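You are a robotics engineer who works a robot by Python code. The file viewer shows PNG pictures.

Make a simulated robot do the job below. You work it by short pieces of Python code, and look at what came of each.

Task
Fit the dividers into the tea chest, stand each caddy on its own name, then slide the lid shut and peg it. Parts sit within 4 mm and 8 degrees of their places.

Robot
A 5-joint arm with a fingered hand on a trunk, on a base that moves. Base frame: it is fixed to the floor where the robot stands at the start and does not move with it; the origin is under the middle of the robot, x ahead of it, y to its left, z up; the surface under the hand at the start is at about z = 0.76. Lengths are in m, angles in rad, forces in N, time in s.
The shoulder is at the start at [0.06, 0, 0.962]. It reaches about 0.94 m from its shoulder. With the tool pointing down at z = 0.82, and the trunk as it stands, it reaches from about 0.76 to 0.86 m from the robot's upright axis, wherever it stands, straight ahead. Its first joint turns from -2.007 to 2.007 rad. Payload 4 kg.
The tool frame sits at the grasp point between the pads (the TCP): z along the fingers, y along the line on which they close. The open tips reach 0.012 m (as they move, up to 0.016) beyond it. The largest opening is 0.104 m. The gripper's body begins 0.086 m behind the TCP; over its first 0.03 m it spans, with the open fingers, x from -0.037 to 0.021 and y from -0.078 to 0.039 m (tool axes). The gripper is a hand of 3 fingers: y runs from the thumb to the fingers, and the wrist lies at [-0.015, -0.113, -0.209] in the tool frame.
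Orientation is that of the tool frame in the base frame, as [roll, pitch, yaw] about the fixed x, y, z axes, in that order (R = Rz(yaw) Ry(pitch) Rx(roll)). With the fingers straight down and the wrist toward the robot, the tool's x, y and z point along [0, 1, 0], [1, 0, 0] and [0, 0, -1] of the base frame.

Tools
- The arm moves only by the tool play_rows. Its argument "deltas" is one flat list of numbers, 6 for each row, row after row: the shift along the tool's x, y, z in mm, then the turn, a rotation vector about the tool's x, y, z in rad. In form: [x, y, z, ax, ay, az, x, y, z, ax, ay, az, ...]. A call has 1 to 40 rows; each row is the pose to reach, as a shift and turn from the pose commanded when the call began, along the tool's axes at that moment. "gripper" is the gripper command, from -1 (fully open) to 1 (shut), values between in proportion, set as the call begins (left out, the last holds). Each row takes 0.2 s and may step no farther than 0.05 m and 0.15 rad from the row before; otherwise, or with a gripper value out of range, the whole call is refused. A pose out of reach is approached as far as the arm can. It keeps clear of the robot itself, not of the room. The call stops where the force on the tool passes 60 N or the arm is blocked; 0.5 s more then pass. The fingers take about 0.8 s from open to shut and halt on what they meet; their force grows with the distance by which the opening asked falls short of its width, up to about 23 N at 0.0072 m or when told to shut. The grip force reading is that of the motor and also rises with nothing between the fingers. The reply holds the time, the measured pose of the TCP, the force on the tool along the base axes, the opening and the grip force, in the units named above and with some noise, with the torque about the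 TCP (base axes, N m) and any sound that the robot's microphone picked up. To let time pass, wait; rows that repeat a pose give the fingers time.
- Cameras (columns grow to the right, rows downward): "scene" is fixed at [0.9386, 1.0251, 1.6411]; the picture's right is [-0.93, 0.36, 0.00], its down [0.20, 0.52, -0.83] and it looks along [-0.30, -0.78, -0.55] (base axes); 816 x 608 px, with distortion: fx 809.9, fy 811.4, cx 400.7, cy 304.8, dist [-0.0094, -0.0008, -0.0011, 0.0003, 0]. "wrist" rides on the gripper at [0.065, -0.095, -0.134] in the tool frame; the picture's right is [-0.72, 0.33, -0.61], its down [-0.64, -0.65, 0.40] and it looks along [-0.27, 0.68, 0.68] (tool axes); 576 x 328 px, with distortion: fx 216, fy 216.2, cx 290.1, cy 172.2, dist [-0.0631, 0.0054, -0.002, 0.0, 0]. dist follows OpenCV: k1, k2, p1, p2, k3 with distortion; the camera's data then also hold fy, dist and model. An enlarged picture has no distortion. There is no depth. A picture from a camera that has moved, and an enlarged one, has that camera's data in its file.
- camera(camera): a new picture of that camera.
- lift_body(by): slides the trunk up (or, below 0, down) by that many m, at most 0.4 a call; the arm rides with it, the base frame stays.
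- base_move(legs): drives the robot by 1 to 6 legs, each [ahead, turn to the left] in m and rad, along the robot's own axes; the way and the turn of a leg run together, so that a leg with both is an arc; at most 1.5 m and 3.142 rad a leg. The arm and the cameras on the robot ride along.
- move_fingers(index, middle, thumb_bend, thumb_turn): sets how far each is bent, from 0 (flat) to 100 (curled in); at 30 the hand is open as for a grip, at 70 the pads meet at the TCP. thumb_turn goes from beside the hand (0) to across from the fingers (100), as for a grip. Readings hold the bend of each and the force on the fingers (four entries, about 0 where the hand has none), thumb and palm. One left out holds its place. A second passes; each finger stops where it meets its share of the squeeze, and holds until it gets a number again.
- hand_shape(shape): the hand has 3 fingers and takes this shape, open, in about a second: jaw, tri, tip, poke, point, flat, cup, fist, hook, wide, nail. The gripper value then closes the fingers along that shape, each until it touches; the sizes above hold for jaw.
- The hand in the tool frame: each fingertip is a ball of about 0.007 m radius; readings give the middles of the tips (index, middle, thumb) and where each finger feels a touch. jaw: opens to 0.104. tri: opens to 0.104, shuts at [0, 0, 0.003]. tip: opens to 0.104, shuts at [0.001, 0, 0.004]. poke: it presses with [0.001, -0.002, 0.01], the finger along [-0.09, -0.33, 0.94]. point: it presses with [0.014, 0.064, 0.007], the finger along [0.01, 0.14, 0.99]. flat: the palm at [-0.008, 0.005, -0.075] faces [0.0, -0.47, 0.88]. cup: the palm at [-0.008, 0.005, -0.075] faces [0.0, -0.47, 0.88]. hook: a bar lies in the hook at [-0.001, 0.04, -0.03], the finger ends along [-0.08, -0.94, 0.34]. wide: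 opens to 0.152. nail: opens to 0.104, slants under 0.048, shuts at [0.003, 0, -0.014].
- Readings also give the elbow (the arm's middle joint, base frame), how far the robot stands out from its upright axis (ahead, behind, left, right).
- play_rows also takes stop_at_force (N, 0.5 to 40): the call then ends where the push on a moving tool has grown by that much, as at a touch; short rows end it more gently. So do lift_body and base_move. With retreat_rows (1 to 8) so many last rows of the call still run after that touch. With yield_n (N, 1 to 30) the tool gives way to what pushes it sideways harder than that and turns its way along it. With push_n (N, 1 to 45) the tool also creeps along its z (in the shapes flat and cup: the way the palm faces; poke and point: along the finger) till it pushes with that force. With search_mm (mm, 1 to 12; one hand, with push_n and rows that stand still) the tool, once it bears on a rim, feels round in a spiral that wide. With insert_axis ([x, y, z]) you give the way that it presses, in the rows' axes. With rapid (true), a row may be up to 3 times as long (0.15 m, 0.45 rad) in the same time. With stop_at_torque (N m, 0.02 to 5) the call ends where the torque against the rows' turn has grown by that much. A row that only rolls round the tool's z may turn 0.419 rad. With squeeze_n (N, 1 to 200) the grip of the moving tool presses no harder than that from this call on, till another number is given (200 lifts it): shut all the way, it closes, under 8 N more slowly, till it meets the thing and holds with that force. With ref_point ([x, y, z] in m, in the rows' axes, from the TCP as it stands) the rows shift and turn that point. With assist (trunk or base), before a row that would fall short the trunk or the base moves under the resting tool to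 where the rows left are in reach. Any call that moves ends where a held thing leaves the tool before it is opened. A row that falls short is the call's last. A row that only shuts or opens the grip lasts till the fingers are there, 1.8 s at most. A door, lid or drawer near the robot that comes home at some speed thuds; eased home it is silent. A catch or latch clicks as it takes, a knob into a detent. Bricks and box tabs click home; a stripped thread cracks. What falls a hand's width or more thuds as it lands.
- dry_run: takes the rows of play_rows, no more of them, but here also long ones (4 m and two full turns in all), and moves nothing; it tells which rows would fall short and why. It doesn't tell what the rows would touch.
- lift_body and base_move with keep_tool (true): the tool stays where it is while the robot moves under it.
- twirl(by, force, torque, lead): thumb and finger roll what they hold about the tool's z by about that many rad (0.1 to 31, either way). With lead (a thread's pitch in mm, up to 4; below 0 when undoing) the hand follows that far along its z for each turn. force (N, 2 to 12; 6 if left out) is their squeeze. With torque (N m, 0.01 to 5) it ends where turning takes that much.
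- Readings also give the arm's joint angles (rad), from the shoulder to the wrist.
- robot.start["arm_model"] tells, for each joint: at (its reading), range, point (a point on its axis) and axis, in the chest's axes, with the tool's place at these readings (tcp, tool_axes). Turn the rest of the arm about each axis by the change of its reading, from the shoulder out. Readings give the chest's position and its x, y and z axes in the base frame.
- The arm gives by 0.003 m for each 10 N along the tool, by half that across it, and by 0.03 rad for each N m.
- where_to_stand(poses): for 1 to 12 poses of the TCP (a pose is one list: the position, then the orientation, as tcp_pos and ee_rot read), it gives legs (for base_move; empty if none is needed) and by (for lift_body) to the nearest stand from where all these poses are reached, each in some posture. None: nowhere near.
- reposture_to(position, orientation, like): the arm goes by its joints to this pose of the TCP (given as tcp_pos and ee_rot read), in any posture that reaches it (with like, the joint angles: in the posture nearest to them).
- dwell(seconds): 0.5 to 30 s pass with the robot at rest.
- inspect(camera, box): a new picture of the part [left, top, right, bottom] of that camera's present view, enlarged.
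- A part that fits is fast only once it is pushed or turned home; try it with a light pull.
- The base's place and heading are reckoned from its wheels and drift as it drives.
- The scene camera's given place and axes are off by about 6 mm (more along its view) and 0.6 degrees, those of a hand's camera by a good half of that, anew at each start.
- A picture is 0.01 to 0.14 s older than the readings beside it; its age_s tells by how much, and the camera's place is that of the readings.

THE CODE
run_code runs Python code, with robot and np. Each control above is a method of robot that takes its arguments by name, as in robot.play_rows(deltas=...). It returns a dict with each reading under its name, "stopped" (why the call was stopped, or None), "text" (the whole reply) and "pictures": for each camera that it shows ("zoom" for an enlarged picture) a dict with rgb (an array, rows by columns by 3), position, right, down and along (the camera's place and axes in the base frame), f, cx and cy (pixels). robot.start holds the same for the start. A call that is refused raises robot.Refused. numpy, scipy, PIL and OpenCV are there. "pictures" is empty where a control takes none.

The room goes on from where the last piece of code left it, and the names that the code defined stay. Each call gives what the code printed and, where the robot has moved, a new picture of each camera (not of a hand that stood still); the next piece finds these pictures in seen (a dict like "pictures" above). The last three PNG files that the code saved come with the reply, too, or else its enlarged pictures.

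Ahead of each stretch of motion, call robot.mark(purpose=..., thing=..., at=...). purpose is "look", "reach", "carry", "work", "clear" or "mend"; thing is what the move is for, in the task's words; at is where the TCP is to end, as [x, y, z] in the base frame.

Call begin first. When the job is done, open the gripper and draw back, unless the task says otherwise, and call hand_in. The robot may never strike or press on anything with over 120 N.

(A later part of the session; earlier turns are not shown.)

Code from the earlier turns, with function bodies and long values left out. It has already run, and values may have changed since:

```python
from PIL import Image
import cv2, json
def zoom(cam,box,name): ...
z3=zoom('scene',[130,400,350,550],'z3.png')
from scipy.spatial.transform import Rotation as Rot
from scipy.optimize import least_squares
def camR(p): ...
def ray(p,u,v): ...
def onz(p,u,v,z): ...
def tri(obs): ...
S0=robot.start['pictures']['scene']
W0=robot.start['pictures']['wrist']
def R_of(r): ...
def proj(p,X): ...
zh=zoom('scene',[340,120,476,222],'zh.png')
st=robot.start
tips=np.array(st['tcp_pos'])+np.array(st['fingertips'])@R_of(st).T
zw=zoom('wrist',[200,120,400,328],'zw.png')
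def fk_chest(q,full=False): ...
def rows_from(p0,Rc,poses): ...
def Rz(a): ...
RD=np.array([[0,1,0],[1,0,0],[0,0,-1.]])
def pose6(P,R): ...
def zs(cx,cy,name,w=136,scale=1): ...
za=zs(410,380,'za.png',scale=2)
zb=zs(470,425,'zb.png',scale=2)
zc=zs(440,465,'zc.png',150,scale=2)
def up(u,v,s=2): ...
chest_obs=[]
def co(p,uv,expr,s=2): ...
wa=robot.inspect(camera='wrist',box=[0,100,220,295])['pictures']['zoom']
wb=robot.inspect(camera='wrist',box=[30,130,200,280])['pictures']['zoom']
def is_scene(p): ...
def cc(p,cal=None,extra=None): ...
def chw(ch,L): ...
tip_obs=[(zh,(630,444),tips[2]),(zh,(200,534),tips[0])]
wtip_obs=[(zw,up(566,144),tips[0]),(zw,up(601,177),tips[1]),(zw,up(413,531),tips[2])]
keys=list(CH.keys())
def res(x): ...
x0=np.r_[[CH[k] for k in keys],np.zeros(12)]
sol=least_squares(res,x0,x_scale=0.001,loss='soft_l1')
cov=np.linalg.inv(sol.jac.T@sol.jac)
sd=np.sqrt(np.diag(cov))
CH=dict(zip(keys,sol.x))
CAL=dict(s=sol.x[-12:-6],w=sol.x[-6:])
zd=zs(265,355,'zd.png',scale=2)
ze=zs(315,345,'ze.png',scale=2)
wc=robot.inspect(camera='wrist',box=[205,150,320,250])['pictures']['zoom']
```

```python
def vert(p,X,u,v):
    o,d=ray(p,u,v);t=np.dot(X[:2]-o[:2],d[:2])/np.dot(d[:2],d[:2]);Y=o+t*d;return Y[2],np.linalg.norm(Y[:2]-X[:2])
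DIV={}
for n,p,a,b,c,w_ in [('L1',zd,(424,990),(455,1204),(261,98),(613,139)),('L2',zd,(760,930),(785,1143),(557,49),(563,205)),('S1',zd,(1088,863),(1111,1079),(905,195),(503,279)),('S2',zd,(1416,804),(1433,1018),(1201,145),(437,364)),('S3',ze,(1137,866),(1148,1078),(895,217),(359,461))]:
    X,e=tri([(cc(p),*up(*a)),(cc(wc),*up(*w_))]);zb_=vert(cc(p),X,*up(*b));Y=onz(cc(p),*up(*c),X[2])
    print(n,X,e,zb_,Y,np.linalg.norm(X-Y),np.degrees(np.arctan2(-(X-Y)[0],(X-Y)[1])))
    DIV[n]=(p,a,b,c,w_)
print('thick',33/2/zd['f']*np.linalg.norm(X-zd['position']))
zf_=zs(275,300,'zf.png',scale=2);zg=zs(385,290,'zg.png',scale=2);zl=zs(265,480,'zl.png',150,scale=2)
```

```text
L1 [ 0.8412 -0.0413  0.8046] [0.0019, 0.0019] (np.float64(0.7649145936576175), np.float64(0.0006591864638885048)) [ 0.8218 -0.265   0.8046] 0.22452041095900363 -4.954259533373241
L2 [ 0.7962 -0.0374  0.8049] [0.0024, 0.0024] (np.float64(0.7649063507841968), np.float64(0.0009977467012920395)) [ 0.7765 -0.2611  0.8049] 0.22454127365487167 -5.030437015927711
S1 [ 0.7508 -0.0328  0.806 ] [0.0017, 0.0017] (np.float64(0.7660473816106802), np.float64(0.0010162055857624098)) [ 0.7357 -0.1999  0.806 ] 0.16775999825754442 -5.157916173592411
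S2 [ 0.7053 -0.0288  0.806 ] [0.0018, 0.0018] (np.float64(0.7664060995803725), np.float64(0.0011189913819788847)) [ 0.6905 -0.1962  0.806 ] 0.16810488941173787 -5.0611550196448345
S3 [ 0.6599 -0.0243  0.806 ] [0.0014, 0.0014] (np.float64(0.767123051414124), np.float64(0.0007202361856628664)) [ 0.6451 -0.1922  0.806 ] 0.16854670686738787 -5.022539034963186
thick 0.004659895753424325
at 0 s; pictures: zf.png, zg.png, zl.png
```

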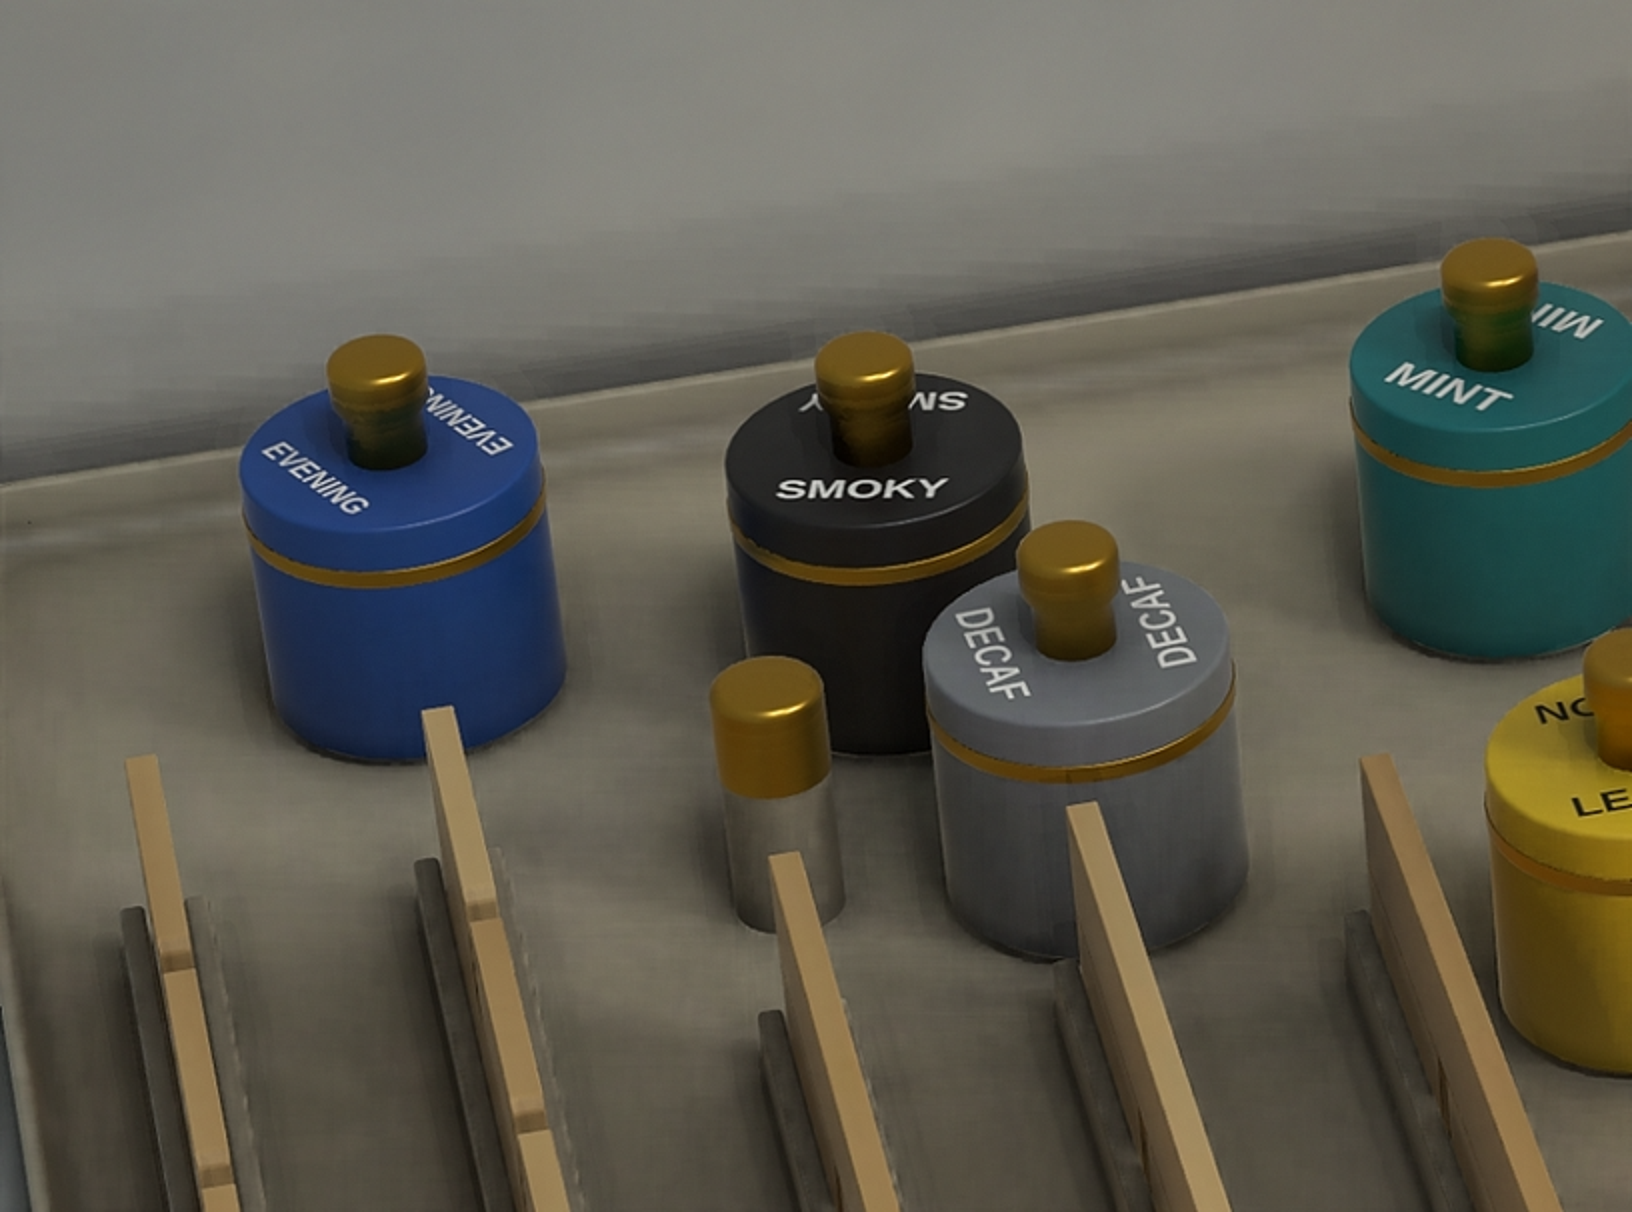

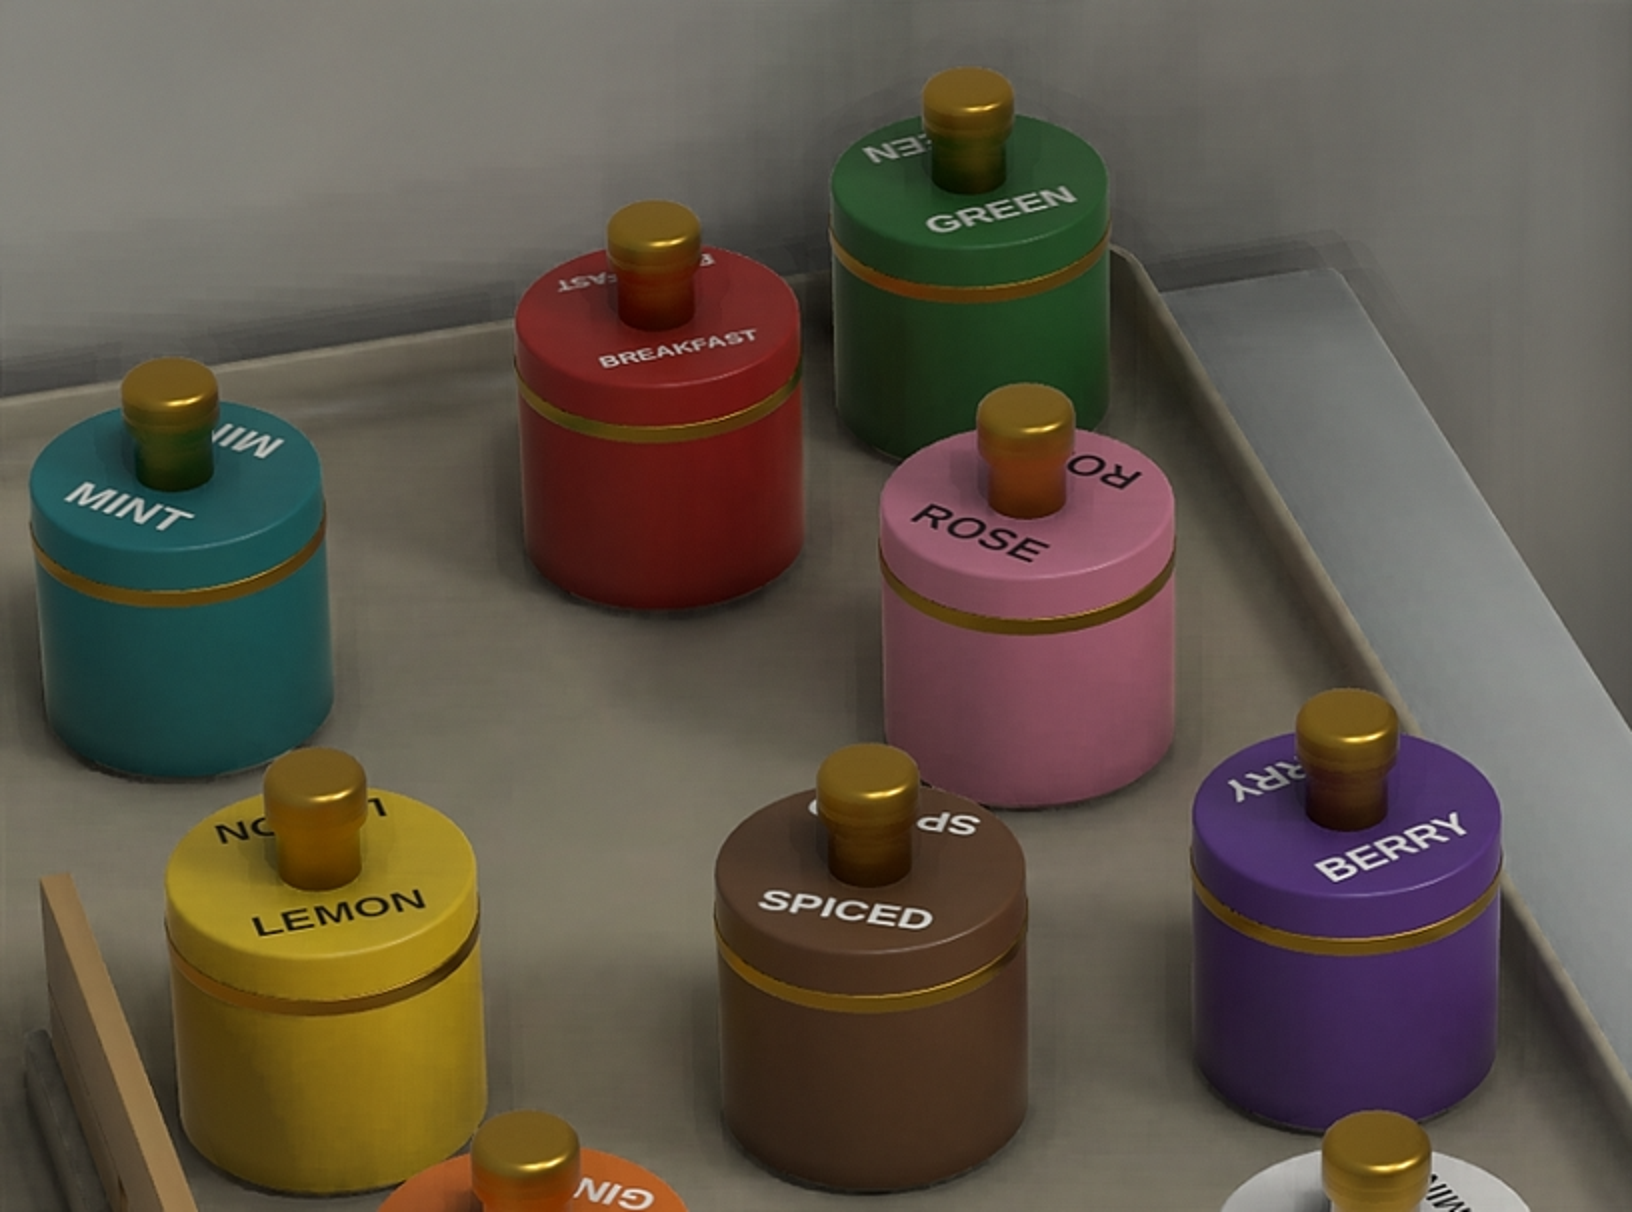

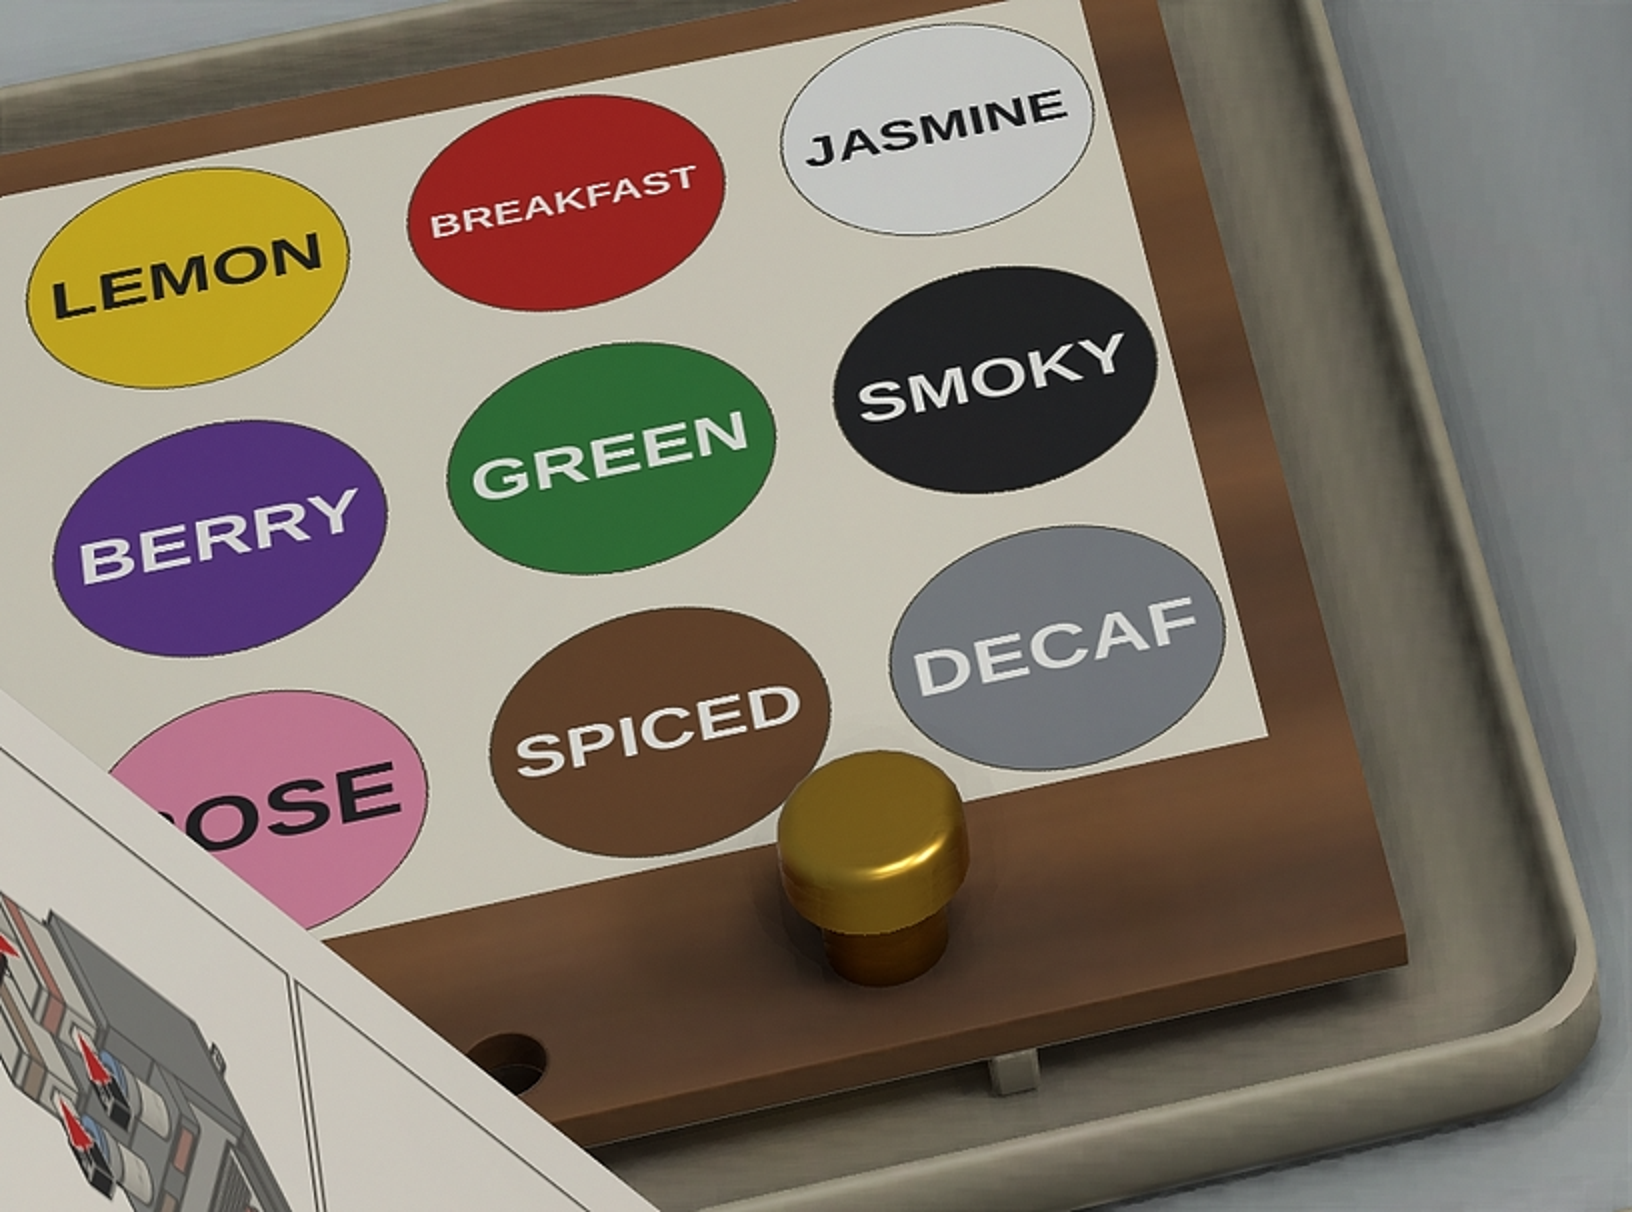

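```python
G=dict(CH)
G.update(dict(lx=0.85,ly=0.17,lyaw=-0.09-np.pi/2,lz=0.777,lp=0.055,lB=0.113,lF=-0.116,lK=0.085,lt=0.005,hu=-0.104,hv=0.0,ku=-0.1,kv=-0.048,kh=0.022,dz=0.806,dh=0.04,dyaw=-0.088,kz=0.825,pegz=0.81))
OBS=[]   # picture, pixel, expression giving a base-frame point, sigma
def ob(p,uv,expr,s=2,sig=None): OBS.append((p,np.array(up(*uv,s)),compile(expr,'e','eval'),expr,sig or (1.2 if is_scene(p) else 0.8)))
for p,uv,e,es in chest_obs: OBS.append((p,np.array(uv),compile('C(%s)'%es,'e','eval'),es,1.2 if is_scene(p) else 0.8))
CELL=dict(mint=(1,1.5),lemon=(1,.5),breakfast=(1,-.5),jasmine=(1,-1.5),ginger=(0,1.5),berry=(0,.5),green=(0,-.5),smoky=(0,-1.5),evening=(-1,1.5),rose=(-1,.5),spiced=(-1,-.5),decaf=(-1,-1.5))
for n,uv in dict(lemon=(188,278),breakfast=(566,203),jasmine=(937.5,130),berry=(220.5,538),green=(611,458.5),smoky=(995.5,379.5),spiced=(660,732),decaf=(1057,647.5)).items(): ob(zl,uv,'L(%g*lp,%g*lp,0)'%CELL[n])
ob(z3,(155,233),'L(lp,1.5*lp,0)',1)
for n,uv in dict(decaf=(1101,152),spiced=(1165,113),rose=(1220,79),evening=(1270,47),smoky=(1174,221),green=(1232,178),berry=(1283,140),ginger=(1327,107),jasmine=(1244,288),breakfast=(1297,241),lemon=(1343,200),mint=(1384,164)).items(): ob(wa,uv,'L(%g*lp,%g*lp,0)'%CELL[n],3)
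ob(zl,(1406,933),'L(lF,-lB,0)');ob(zl,(1408,964),'L(lF,-lB,-lt)');ob(wa,(958,96),'L(lF,-lB,0)',3);ob(zl,(505,1064),'L(hu,hv,0)');ob(wa,(1129,31),'L(hu,hv,0)',3)
ob(zl,(872,815),'L(ku,kv,kh)');ob(zl,(885,942),'L(ku,kv,0)');ob(wa,(1088,48),'L(ku,kv,kh)',3);ob(z3,(602,92),'L(lK,-lB+0.003,0)',1,3);ob(z3,(76,193),'L(lK,lB-0.003,0)',1,3)
for n,(p,a,b,c,w_) in DIV.items():
    G[n+'x']=0.75;G[n+'y']=-0.12;ln='lenL' if n[0]=='L' else 'lenS'
    ob(p,a,f'D({n}x,{n}y,{ln}/2,0)');ob(p,b,f'D({n}x,{n}y,{ln}/2,-dh)',sig=2);ob(p,c,f'D({n}x,{n}y,-{ln}/2,0)');ob(wc,w_,f'D({n}x,{n}y,{ln}/2,0)',sig=1.5)
G['lenL']=0.225;G['lenS']=0.169
KN=[(zf_,'evening',(376,364)),(zf_,'smoky',(865,361)),(zf_,'decaf',(1067,551)),(zf_,'mint',(1489,267)),(zg,'mint',(169,387)),(zg,'breakfast',(654,228)),(zg,'green',(968,94)),(zg,'rose',(1025,412)),(zg,'berry',(1346,718)),(zg,'spiced',(868,775)),(zg,'lemon',(315,779)),(zg,'ginger',(525,1143)),(zg,'jasmine',(1376,1142))]
for p,n,uv in KN:
    X=onz(cc(p),*up(*uv),0.825);G[n+'x'],G[n+'y']=X[:2];ob(p,uv,f'({n}x,{n}y,kz)')
ob(wa,(1313,707),'(gingerx,gingery,kz)',3);ob(wa,(1055,928),'(jasminex,jasminey,kz)',3);ob(zw,(610,582),'(mintx,minty,kz)')
G['pegx'],G['pegy']=0.73,-0.26
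ob(zf_,(766,692),'(pegx,pegy,pegz)');ob(zf_,(788,898),'(pegx,pegy,dz-dh)',sig=2)
for p,uv,X in tip_obs: OBS.append((p,np.array(uv),compile(str(tuple(map(float,X))),'e','eval'),'tip',5))
for p,uv,X in wtip_obs: OBS.append((p,np.array(uv),compile(str(tuple(map(float,X))),'e','eval'),'wtip',1.5))
def env(g):
    e=dict(g);Rc=Rz(g['yaw']);Rl=Rz(g['lyaw']);Rd=Rz(g['dyaw'])
    e['C']=lambda u,v,z:Rc@np.array([u,v,z])+np.array([g['cx'],g['cy'],g['zf']])
    e['L']=lambda u,v,z:Rl@np.array([u,v,z])+np.array([g['lx'],g['ly'],g['lz']])
    e['D']=lambda x,y,v,z:Rd@np.array([0,v,z])+np.array([x,y,g['dz']])
    return e
def resG(x,keys):
    g=dict(zip(keys,x));cal=dict(s=x[-12:-6],w=x[-6:]);e=env(g);r=[];grp={}
    for i,(p,uv,ex,_,sg) in enumerate(OBS): grp.setdefault(id(p),(p,[]))[1].append(i)
    out=np.zeros((len(OBS),2))
    for p,ii in grp.values():
        X=np.array([eval(OBS[i][2],{},e) for i in ii]);out[ii]=(proj(cc(p,cal),X)-np.array([OBS[i][1] for i in ii]))/np.array([OBS[i][4] for i in ii])[:,None]
    r=list(out.ravel())+list(cal['s']/np.array([.005,.005,.008,.008,.008,.008]))+list(cal['w']/np.array([.003,.003,.004,.005,.005,.005]))
    r+=[(g['rho']-0.024)/0.001,(g['zf']-0.768)/0.01]
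    return np.array(r)
keys=list(G);sol=least_squares(resG,np.r_[[G[k] for k in keys],CAL['s'],CAL['w']],x_scale=0.001,loss='soft_l1',args=(keys,))
sd=np.sqrt(np.diag(np.linalg.inv(sol.jac.T@sol.jac)))
G=dict(zip(keys,sol.x));CAL=dict(s=sol.x[-12:-6],w=sol.x[-6:])
print(', '.join(f'{k} {v:.4f}±{s_:.4f}' for k,v,s_ in zip(keys,sol.x,sd)));print(CAL,sd[-12:])
print([(OBS[i][3],np.round(sol.fun[2*i:2*i+2],1)) for i in range(len(OBS)) if np.abs(sol.fun[2*i:2*i+2]).max()>2])
E=env(G);print('lid knob',E['L'](G['ku'],G['kv'],G['kh']))
for n,u,v in [('tableedge',428,262),('tableedge',560,482),('tableedge',640,606),('tablecorner',112,312)]: print(n,onz(cc(S0),u,v,0.763))
for n,u,v in [('floor wall',530,425),('floor wall',600,410),('skirt',765,425),('skirt',815,414)]: print(n,onz(cc(S0),u,v,0.0))
```

```text
cx 0.5827±0.0010, cy 0.1547±0.0014, yaw -0.1369±0.0037, zf 0.7724±0.0025, p 0.0566±0.0003, A 0.0828±0.0005, B 0.1111±0.0007, t 0.0033±0.0003, w 0.0078±0.0003, s 0.0069±0.0002, Hl 0.0693±0.0005, H 0.0813±0.0006, Hs 0.0396±0.0003, Ul 0.0782±0.0005, fb 0.0074±0.0004, bu -0.1039±0.0007, bv 0.0000±0.0006, bz 0.0700±0.0008, rho 0.0240±0.0010, lx 0.8810±0.0022, ly 0.1201±0.0018, lyaw -1.6549±0.0042, lz 0.7792±0.0026, lp 0.0527±0.0003, lB 0.1138±0.0008, lF -0.1150±0.0008, lK 0.0864±0.0016, lt 0.0058±0.0006, hu -0.1038±0.0008, hv -0.0003±0.0004, ku -0.0974±0.0008, kv -0.0498±0.0005, kh 0.0229±0.0006, dz 0.8043±0.0025, dh 0.0381±0.0005, dyaw -0.0831±0.0039, kz 0.8279±0.0024, pegz 0.8051±0.0026, L1x 0.8316±0.0021, L1y -0.1521±0.0022, L2x 0.7862±0.0018, L2y -0.1482±0.0021, S1x 0.7429±0.0016, S1y -0.1170±0.0019, S2x 0.6973±0.0014, S2y -0.1132±0.0019, S3x 0.6519±0.0012, S3y -0.1093±0.0019, lenL 0.2273±0.0016, lenS 0.1705±0.0012, eveningx 0.7703±0.0021, eveningy -0.3275±0.0030, smokyx 0.6973±0.0018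, smokyy -0.2991±0.0028, decafx 0.6816±0.0016, decafy -0.2322±0.0025, mintx 0.5963±0.0015, minty -0.2895±0.0027, breakfastx 0.5066±0.0015, breakfasty -0.3086±0.0029, greenx 0.4423±0.0017, greeny -0.3314±0.0030, rosex 0.4706±0.0014, rosey -0.2304±0.0025, berryx 0.4574±0.0012, berryy -0.1277±0.0021, spicedx 0.5307±0.0011, spicedy -0.1400±0.0021, lemonx 0.6090±0.0012, lemony -0.1703±0.0022, gingerx 0.6095±0.0010, gingery -0.0681±0.0017, jasminex 0.4962±0.0009, jasminey -0.0229±0.0016, pegx 0.7284±0.0018, pegy -0.2454±0.0028
{'s': array([-0.0028,  0.0025,  0.0038,  0.0051, -0.0107,  0.0074]), 'w': array([ 0.0003,  0.0024,  0.0025,  0.0013,  0.0017, -0.0029])} [0.004  0.0023 0.0069 0.0015 0.0031 0.0022 0.0007 0.0009 0.0012 0.0035 0.0026 0.0036]
[('-A-t-w,B+t+w,H', array([-3. , -1.6])), ('A+t+w,B+t+w,H', array([-2.5, -1. ])), ('D(L1x,L1y,lenL/2,0)', array([-2.5, -0.9])), ('D(L2x,L2y,lenL/2,0)', array([-3.3, -0.4])), ('D(S1x,S1y,lenS/2,0)', array([-2.4,  0.8])), ('D(S2x,S2y,lenS/2,0)', array([-2.7,  1.2])), ('D(S3x,S3y,lenS/2,0)', array([-2. ,  1.5]))]
lid knob [0.8396 0.2213 0.8021]
tableedge [ 0.3657 -0.354   0.763 ]
tableedge [0.4294 0.3079 0.763 ]
tableedge [0.444 0.53  0.763]
tablecorner [ 1.011  -0.4072  0.763 ]
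floor wall [-0.0518 -0.5524 -0.    ]
floor wall [-0.2828 -0.5337  0.    ]
skirt [-0.7008 -0.2937 -0.    ]
skirt [-0.8752 -0.2771  0.    ]
at 0 s; pictures: none, as the robot has not moved
```

```python
LOG=[]
def show(r,keys=('clock','tcp_pos','ee_rot','wrist_force','grip_width','finger_force','bend','finger forces','fingertips','joint angles','stopped')):
    global LAST
    LAST=r;LOG.append({k:v for k,v in r.items() if k!='pictures'})
    print('; '.join(f'{k}: {r.get(k)}' for k in keys))
def tool_yz(p,r,u,v,x):
    o,d=ray(cc(p),u,v);R=R_of(r);o=R.T@(o-np.array(r['tcp_pos']));d=R.T@d;return o+d*(x-o[0])/d[0]
for n,u,v,x in [('iMCP',310,212,0.012),('iPIP',266,396,0.018),('iDIP',232,488,0.015),('itip',200,534,0.006),('mPIP',164,359,-0.008),('mDIP',160,467,-0.005),('tMCP',575,268,0.0),('tIP',627,387,0.009),('ttip',630,444,0),('tCMC',545,112,0)]:
    print(n,tool_yz(zh,st,u,v,x)*1000)
robot.mark(purpose='look',thing='the pinch for the dividers',at=[0.549,0.009,1.107])
r=robot.move_fingers(index=82,middle=82,thumb_bend=52);show(r);print(r['text'])
zh1=zs(408,171,'zh1.png');rh1=r
```

```text
iMCP [ 12.      30.1285 -79.3584]
iPIP [ 18.      44.3049 -36.9647]
iDIP [ 15.      52.5336 -12.7425]
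itip [ 6.     58.1006  2.8517]
mPIP [ -8.      61.1852 -38.3343]
mDIP [ -5.      64.1981 -11.3669]
tMCP [  0.     -43.1104 -47.9825]
tIP [  9.     -53.7691 -18.0244]
ttip [  0.     -58.8983   2.58  ]
tCMC [  0.     -34.6849 -89.8401]
clock: 1.3; tcp_pos: [0.5488, 0.009, 1.1068]; ee_rot: [-3.141, 0.005, 1.568]; wrist_force: [-0.6, 0.0, -0.3]; grip_width: 0.0242; finger_force: 0.1; bend: [71.0, 73.0, 54.0, 98.0]; finger forces: [0.0, 0.1, 0.1, 0.0, 0.0, 0.0]; fingertips: [[0.0055, 0.0071, 0.0017], [-0.0108, 0.0072, -0.0051], [0.0039, -0.0318, 0.0028]]; joint angles: [0.01, -0.051, 0.0, 1.686, 0.0, 0.859, -0.009]; stopped: None
clock: 1.3
tcp_pos: [0.5488, 0.009, 1.1068]
ee_rot: [-3.141, 0.005, 1.568]
wrist_force: [-0.6, 0.0, -0.3]
mean force: [-0.07, 0.08, 0.03]
torque: [-0.02, -0.01, -0.04]
grip_width: 0.0242
finger_force: 0.1
shape: fingers
bend: [71.0, 73.0, 54.0, 98.0]
finger forces: [0.0, 0.1, 0.1, 0.0, 0.0, 0.0]
fingertips: [[0.0055, 0.0071, 0.0017], [-0.0108, 0.0072, -0.0051], [0.0039, -0.0318, 0.0028]]
joint angles: [0.01, -0.051, 0.0, 1.686, 0.0, 0.859, -0.009]
elbow: [0.0807, -0.0024, 1.302]
trunk travel left (down, up): [-0.475, 0.515]
robot x, y, heading: [-0.0011, -0.0001, 0.001]
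stands out: [0.605, 0.286, 0.326, 0.326]
chest position: [-0.0005, 0.0003, 0.9629]
chest axes: [[1.0, 0.0, 0.0], [0.0, 1.0, -0.0001], [0.0, 0.0001, 1.0]]
at 1 s; pictures: scene, wrist, zh1.png
```

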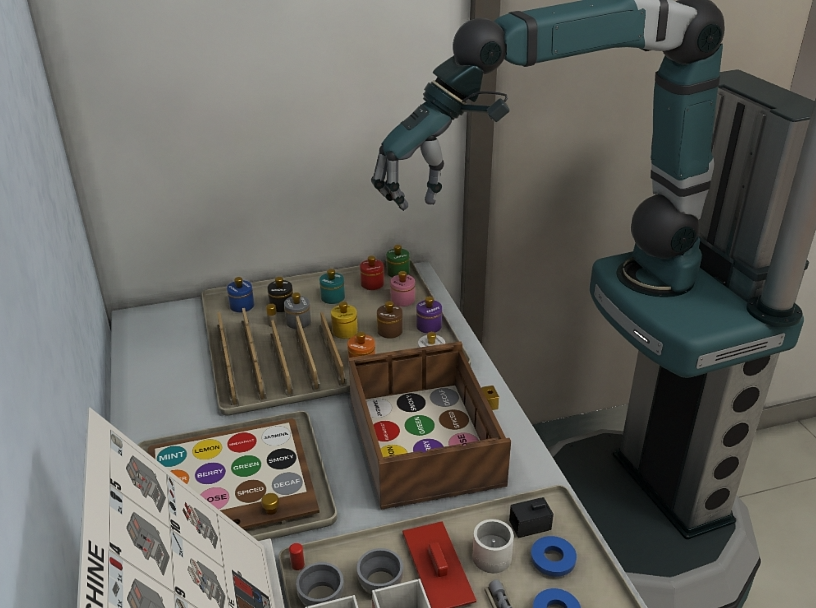

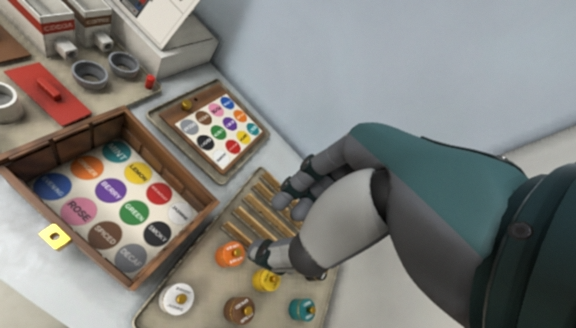

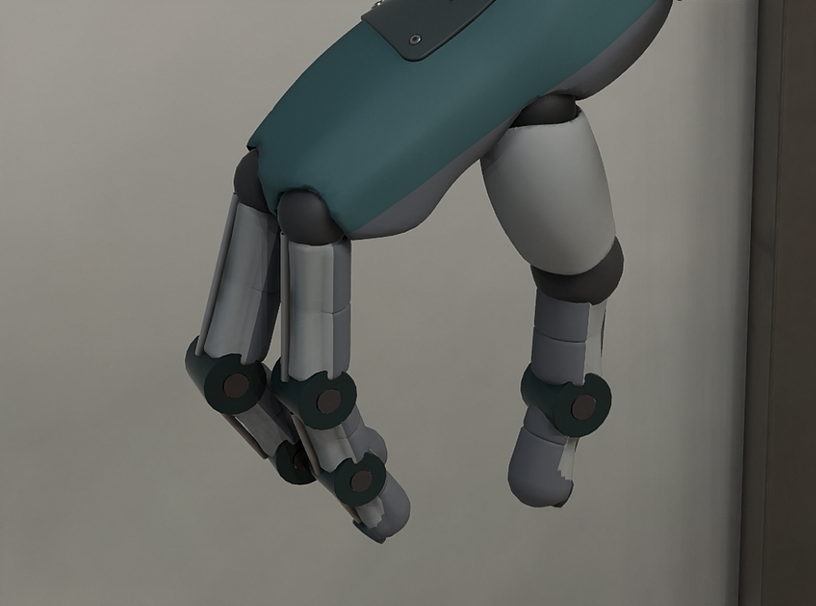

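```python
r=robot.camera(camera='wrist');print(r['text']);print(r.keys())
r=robot.dry_run(deltas=[0,0,0,0,0,0]);print(r['text'])
wh1=robot.inspect(camera='wrist',box=[230,130,370,300])['pictures']['zoom']
Image.fromarray(wh1['rgb']).resize((1152,652),Image.BICUBIC).save('wh1.png')
for n,u,v,x in [('iMCP',310,212,0.012),('iPIP',329,401,0.018),('iDIP',359,481,0.015),('itip',383,510,0.0055),('mPIP',236,385,-0.008),('mDIP',303,461,-0.005),('tIP',584,406,0.012),('ttip',537,478,0.004)]:
    print(n,tool_yz(zh1,rh1,u,v,x)*1000)
```

```text
taken
dict_keys(['stopped', 'text', 'taken', 'pictures'])
every row is in reach
fingertips at the last pose, as now bent (base frame): [[0.557, 0.016, 1.105], [0.557, -0.001, 1.114], [0.518, 0.014, 1.104]]
iMCP [ 12.      29.9049 -79.8446]
iPIP [ 18.      28.1195 -33.7352]
iDIP [15.     19.6438 -9.6935]
itip [5.5    9.9357 4.3481]
mPIP [ -8.      42.5764 -29.1029]
mDIP [-5.     26.8108 -7.2637]
tIP [ 12.     -40.5377 -17.5401]
ttip [  4.     -31.5821   4.0018]
at 1 s; pictures: scene, wrist, wh1.png
```

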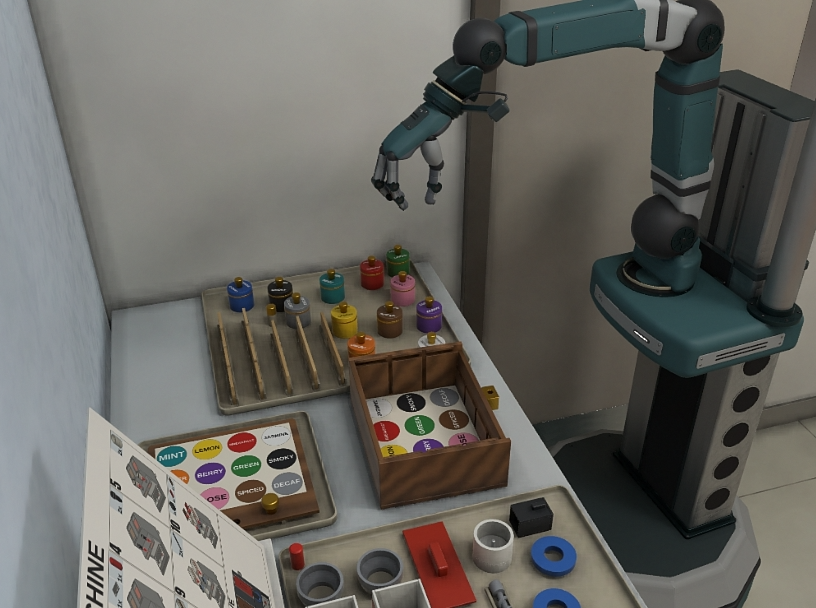

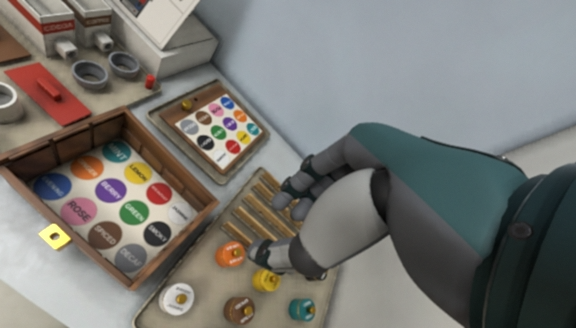

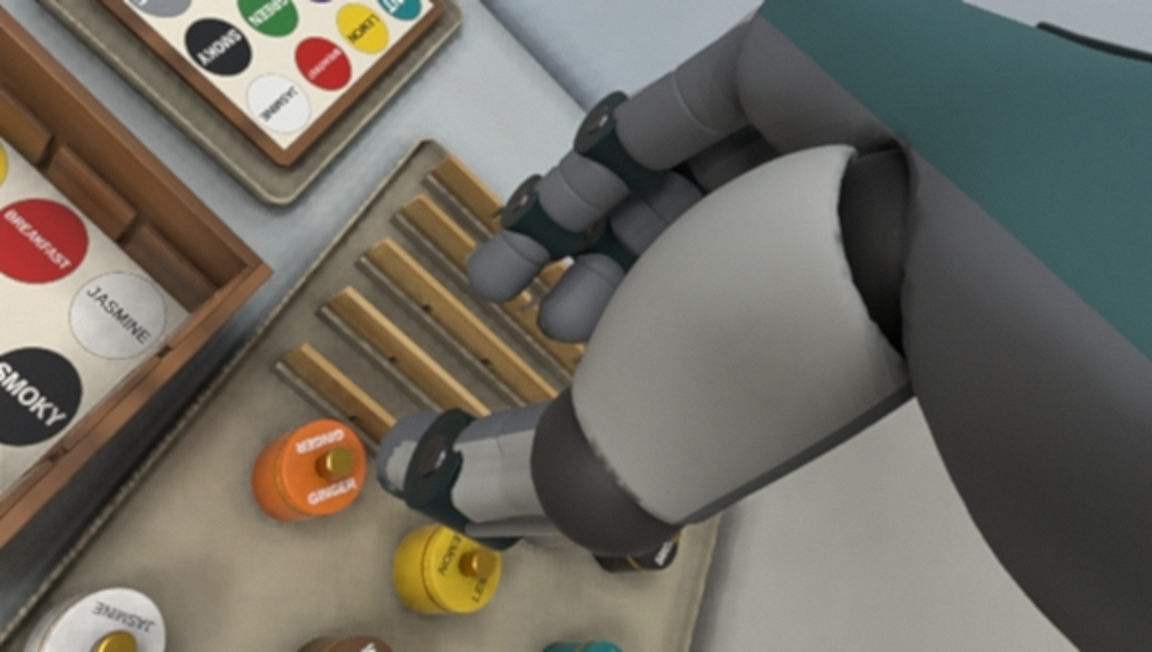

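```python
r=robot.move_fingers(index=95,middle=82,thumb_bend=56);show(r)
zh2=zs(408,171,'zh2.png');rh2=r
```

```text
clock: 2.6; tcp_pos: [0.5488, 0.009, 1.1068]; ee_rot: [-3.141, 0.005, 1.568]; wrist_force: [-0.2, -0.3, -0.1]; grip_width: 0.0076; finger_force: 0.1; bend: [81.0, 82.0, 56.0, 99.0]; finger forces: [0.0, 0.0, 0.1, 0.1, 0.1, 0.0]; fingertips: [[0.0047, -0.0151, -0.0162], [-0.0102, -0.0114, -0.0211], [0.0046, -0.0275, 0.0029]]; joint angles: [0.01, -0.051, 0.0, 1.686, 0.0, 0.859, -0.009]; stopped: None
at 3 s; pictures: scene, wrist, zh2.png
```

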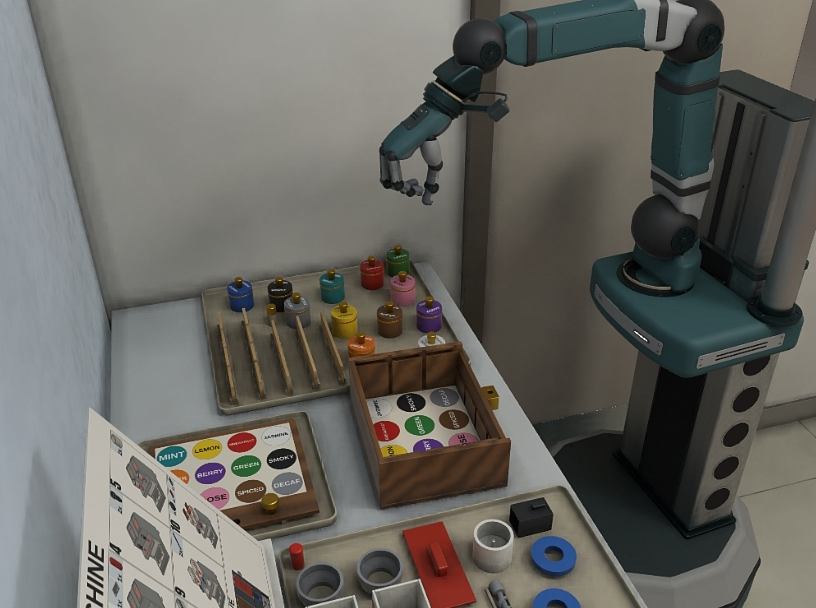

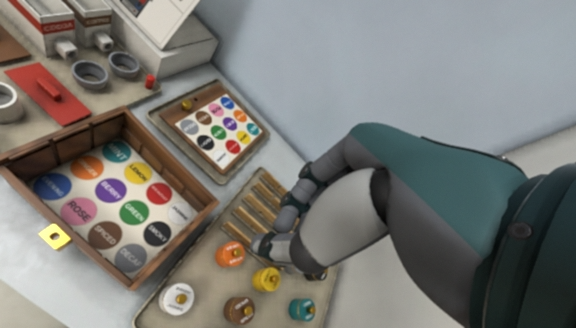

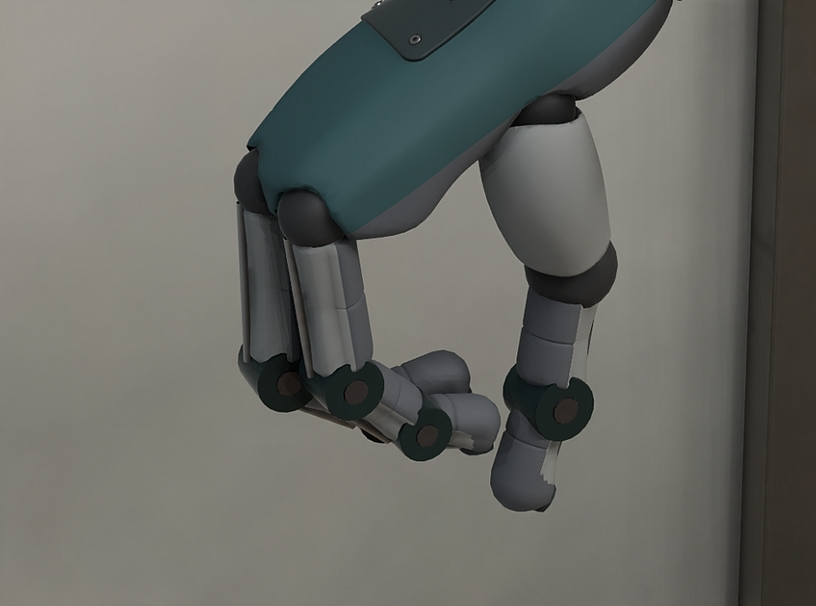

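```python
wh2=robot.inspect(camera='wrist',box=[230,130,370,300])['pictures']['zoom']
Image.fromarray(wh2['rgb']).resize((1152,652),Image.BICUBIC).save('wh2.png')
def totool(r,X): return R_of(r).T@(X-np.array(r['tcp_pos']))*1000
for n,a,b in [('iPIP',(329,401),(601,122)),('iDIP',(359,481),(520,203)),('tIP',(584,406),(433,456))]:
    X,e=tri([(cc(zh1),*a),(cc(wh1),*up(*b))]);print(n,totool(rh1,X),e)
X,e=tri([(cc(zh),627,387),(cc(zw),*up(445,468))]);print('tIP open',totool(st,X),e)
for n,u,v,x in [('iPIP',355,391,0.018),('iDIP',426,436,0.015),('itip',470,421,0.0047),('mPIP',289,384,-0.008),('tIP',565,411,0.012),('ttip',522,482,0.0046)]:
    print(n,tool_yz(zh2,rh2,u,v,x)*1000)
im=zh2['rgb'].copy()
for u,v in proj(cc(zh2),np.array(rh2['tcp_pos'])+np.array(rh2['fingertips'])@R_of(rh2).T): cv2.circle(im,(int(u),int(v)),28,(255,0,0),1)
Image.fromarray(im[150:560,200:700]).resize((1500,1230),Image.BICUBIC).save('zh2.png')
```

```text
iPIP [ 17.0426  28.2381 -34.0446] [0.0008, 0.0008]
iDIP [14.7721 19.7918 -9.8907] [0.0003, 0.0003]
tIP [ 12.269  -40.0804 -18.0009] [0.0004, 0.0004]
tIP open [  9.621  -52.9772 -18.7852] [0.0006, 0.0006]
iPIP [ 18.      21.4816 -35.1681]
iDIP [ 15.       2.2042 -18.5235]
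itip [  4.7    -13.3664 -15.1322]
mPIP [ -8.      28.9657 -26.9672]
tIP [ 12.     -35.4991 -17.0958]
ttip [  4.6    -27.3137   4.0364]
at 3 s; pictures: wh2.png, zh2.png
```

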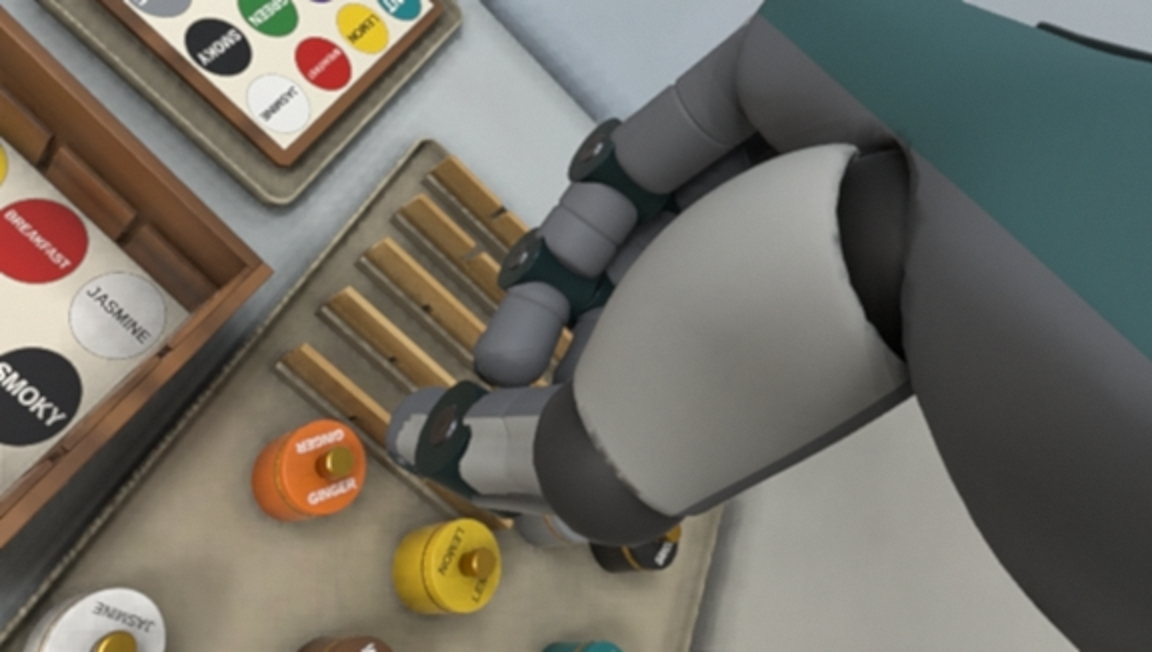

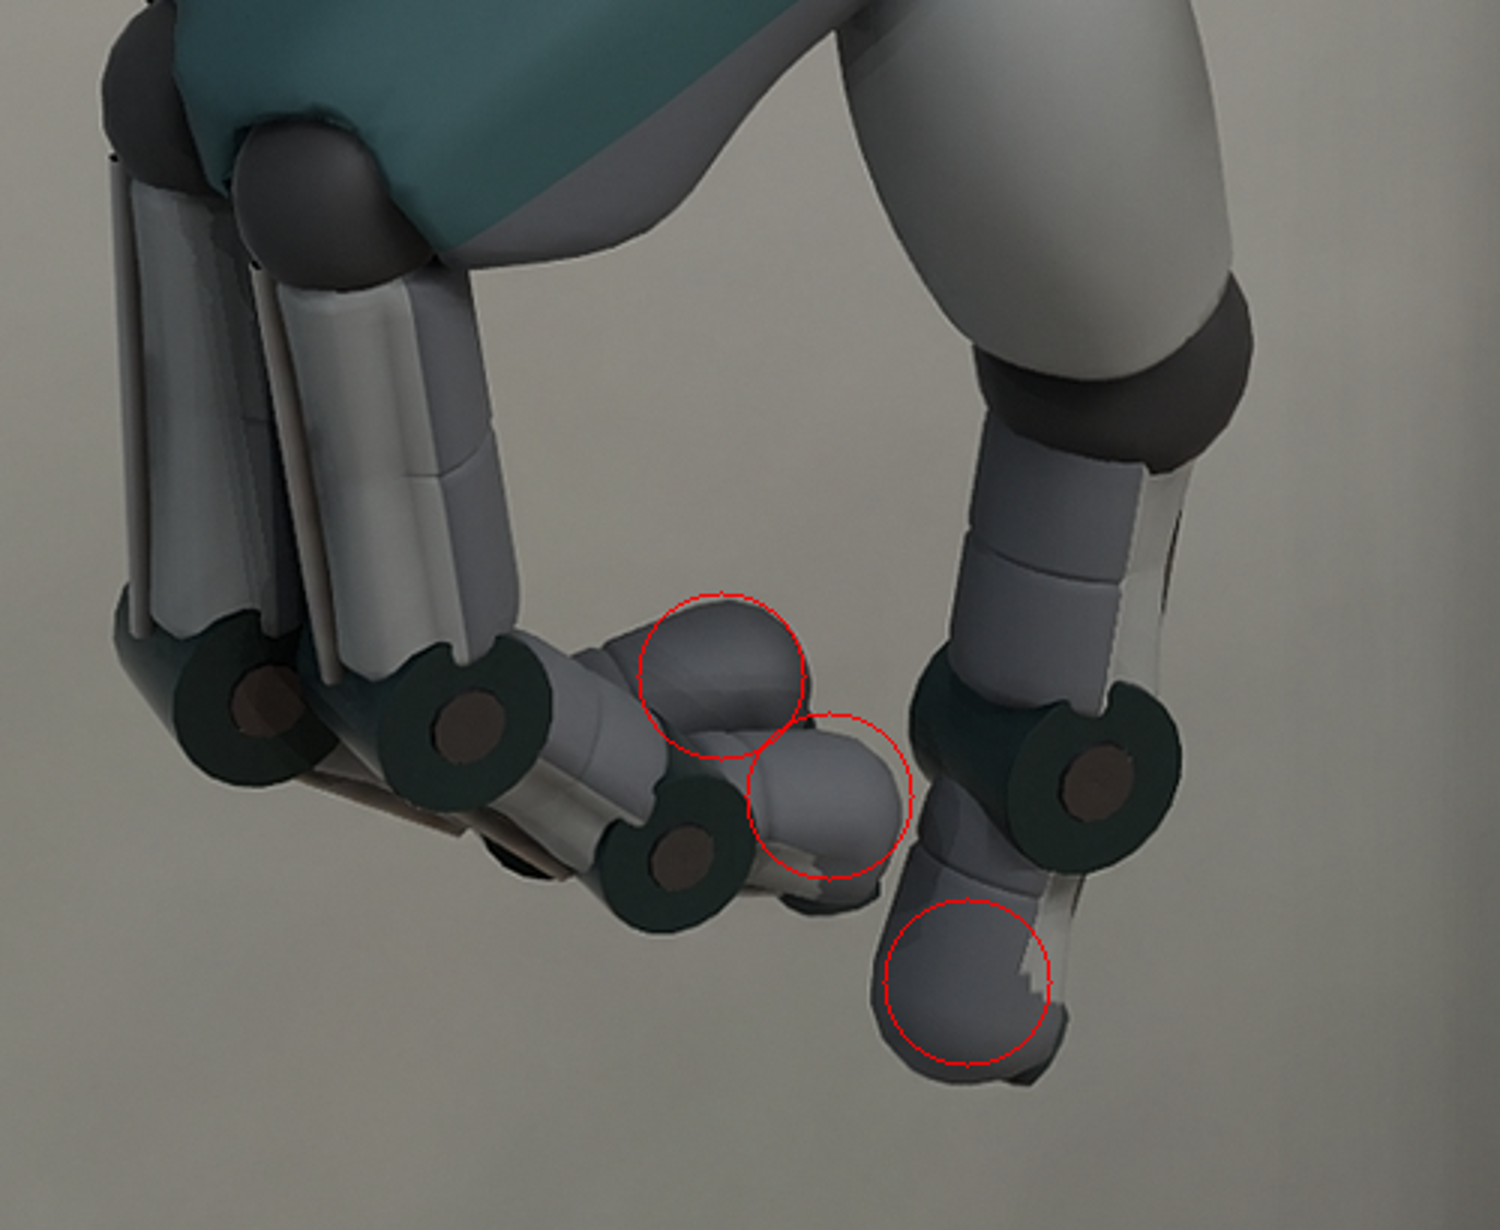

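```python
zr=robot.inspect(camera='scene',box=[500,350,816,608])['pictures']['zoom'];Image.fromarray(zr['rgb']).resize((1224,909),Image.BICUBIC).save('zr.png')
zq=robot.inspect(camera='scene',box=[380,200,580,400])['pictures']['zoom'];Image.fromarray(zq['rgb']).save('zq.png')
wq=robot.inspect(camera='wrist',box=[300,180,576,328])['pictures']['zoom'];Image.fromarray(wq['rgb']).save('wq.png')
for x in (0.91,0.92,0.93,0.94):
    print(x,robot.where_to_stand(poses=[pose6((x,0,0.82),RD)])['text'].replace('\n',' '))
for y in (-0.02,-0.04,-0.08,-0.12,-0.2):
    print(y,robot.where_to_stand(poses=[pose6((0.6,y,0.82),RD)])['text'].replace('\n',' '))
```

```text
0.91 legs: [[0.075, 0.0]] by: 0.1
0.92 legs: None by: None
0.93 legs: None by: None
0.94 legs: None by: None
-0.02 legs: [[0.0, -0.524]] by: 0.0
-0.04 legs: [[0.0, -1.047]] by: 0.0
-0.08 legs: None by: None
-0.12 legs: None by: None
-0.2 legs: None by: None
at 3 s; pictures: scene, wrist, zr.png, zq.png, wq.png
```

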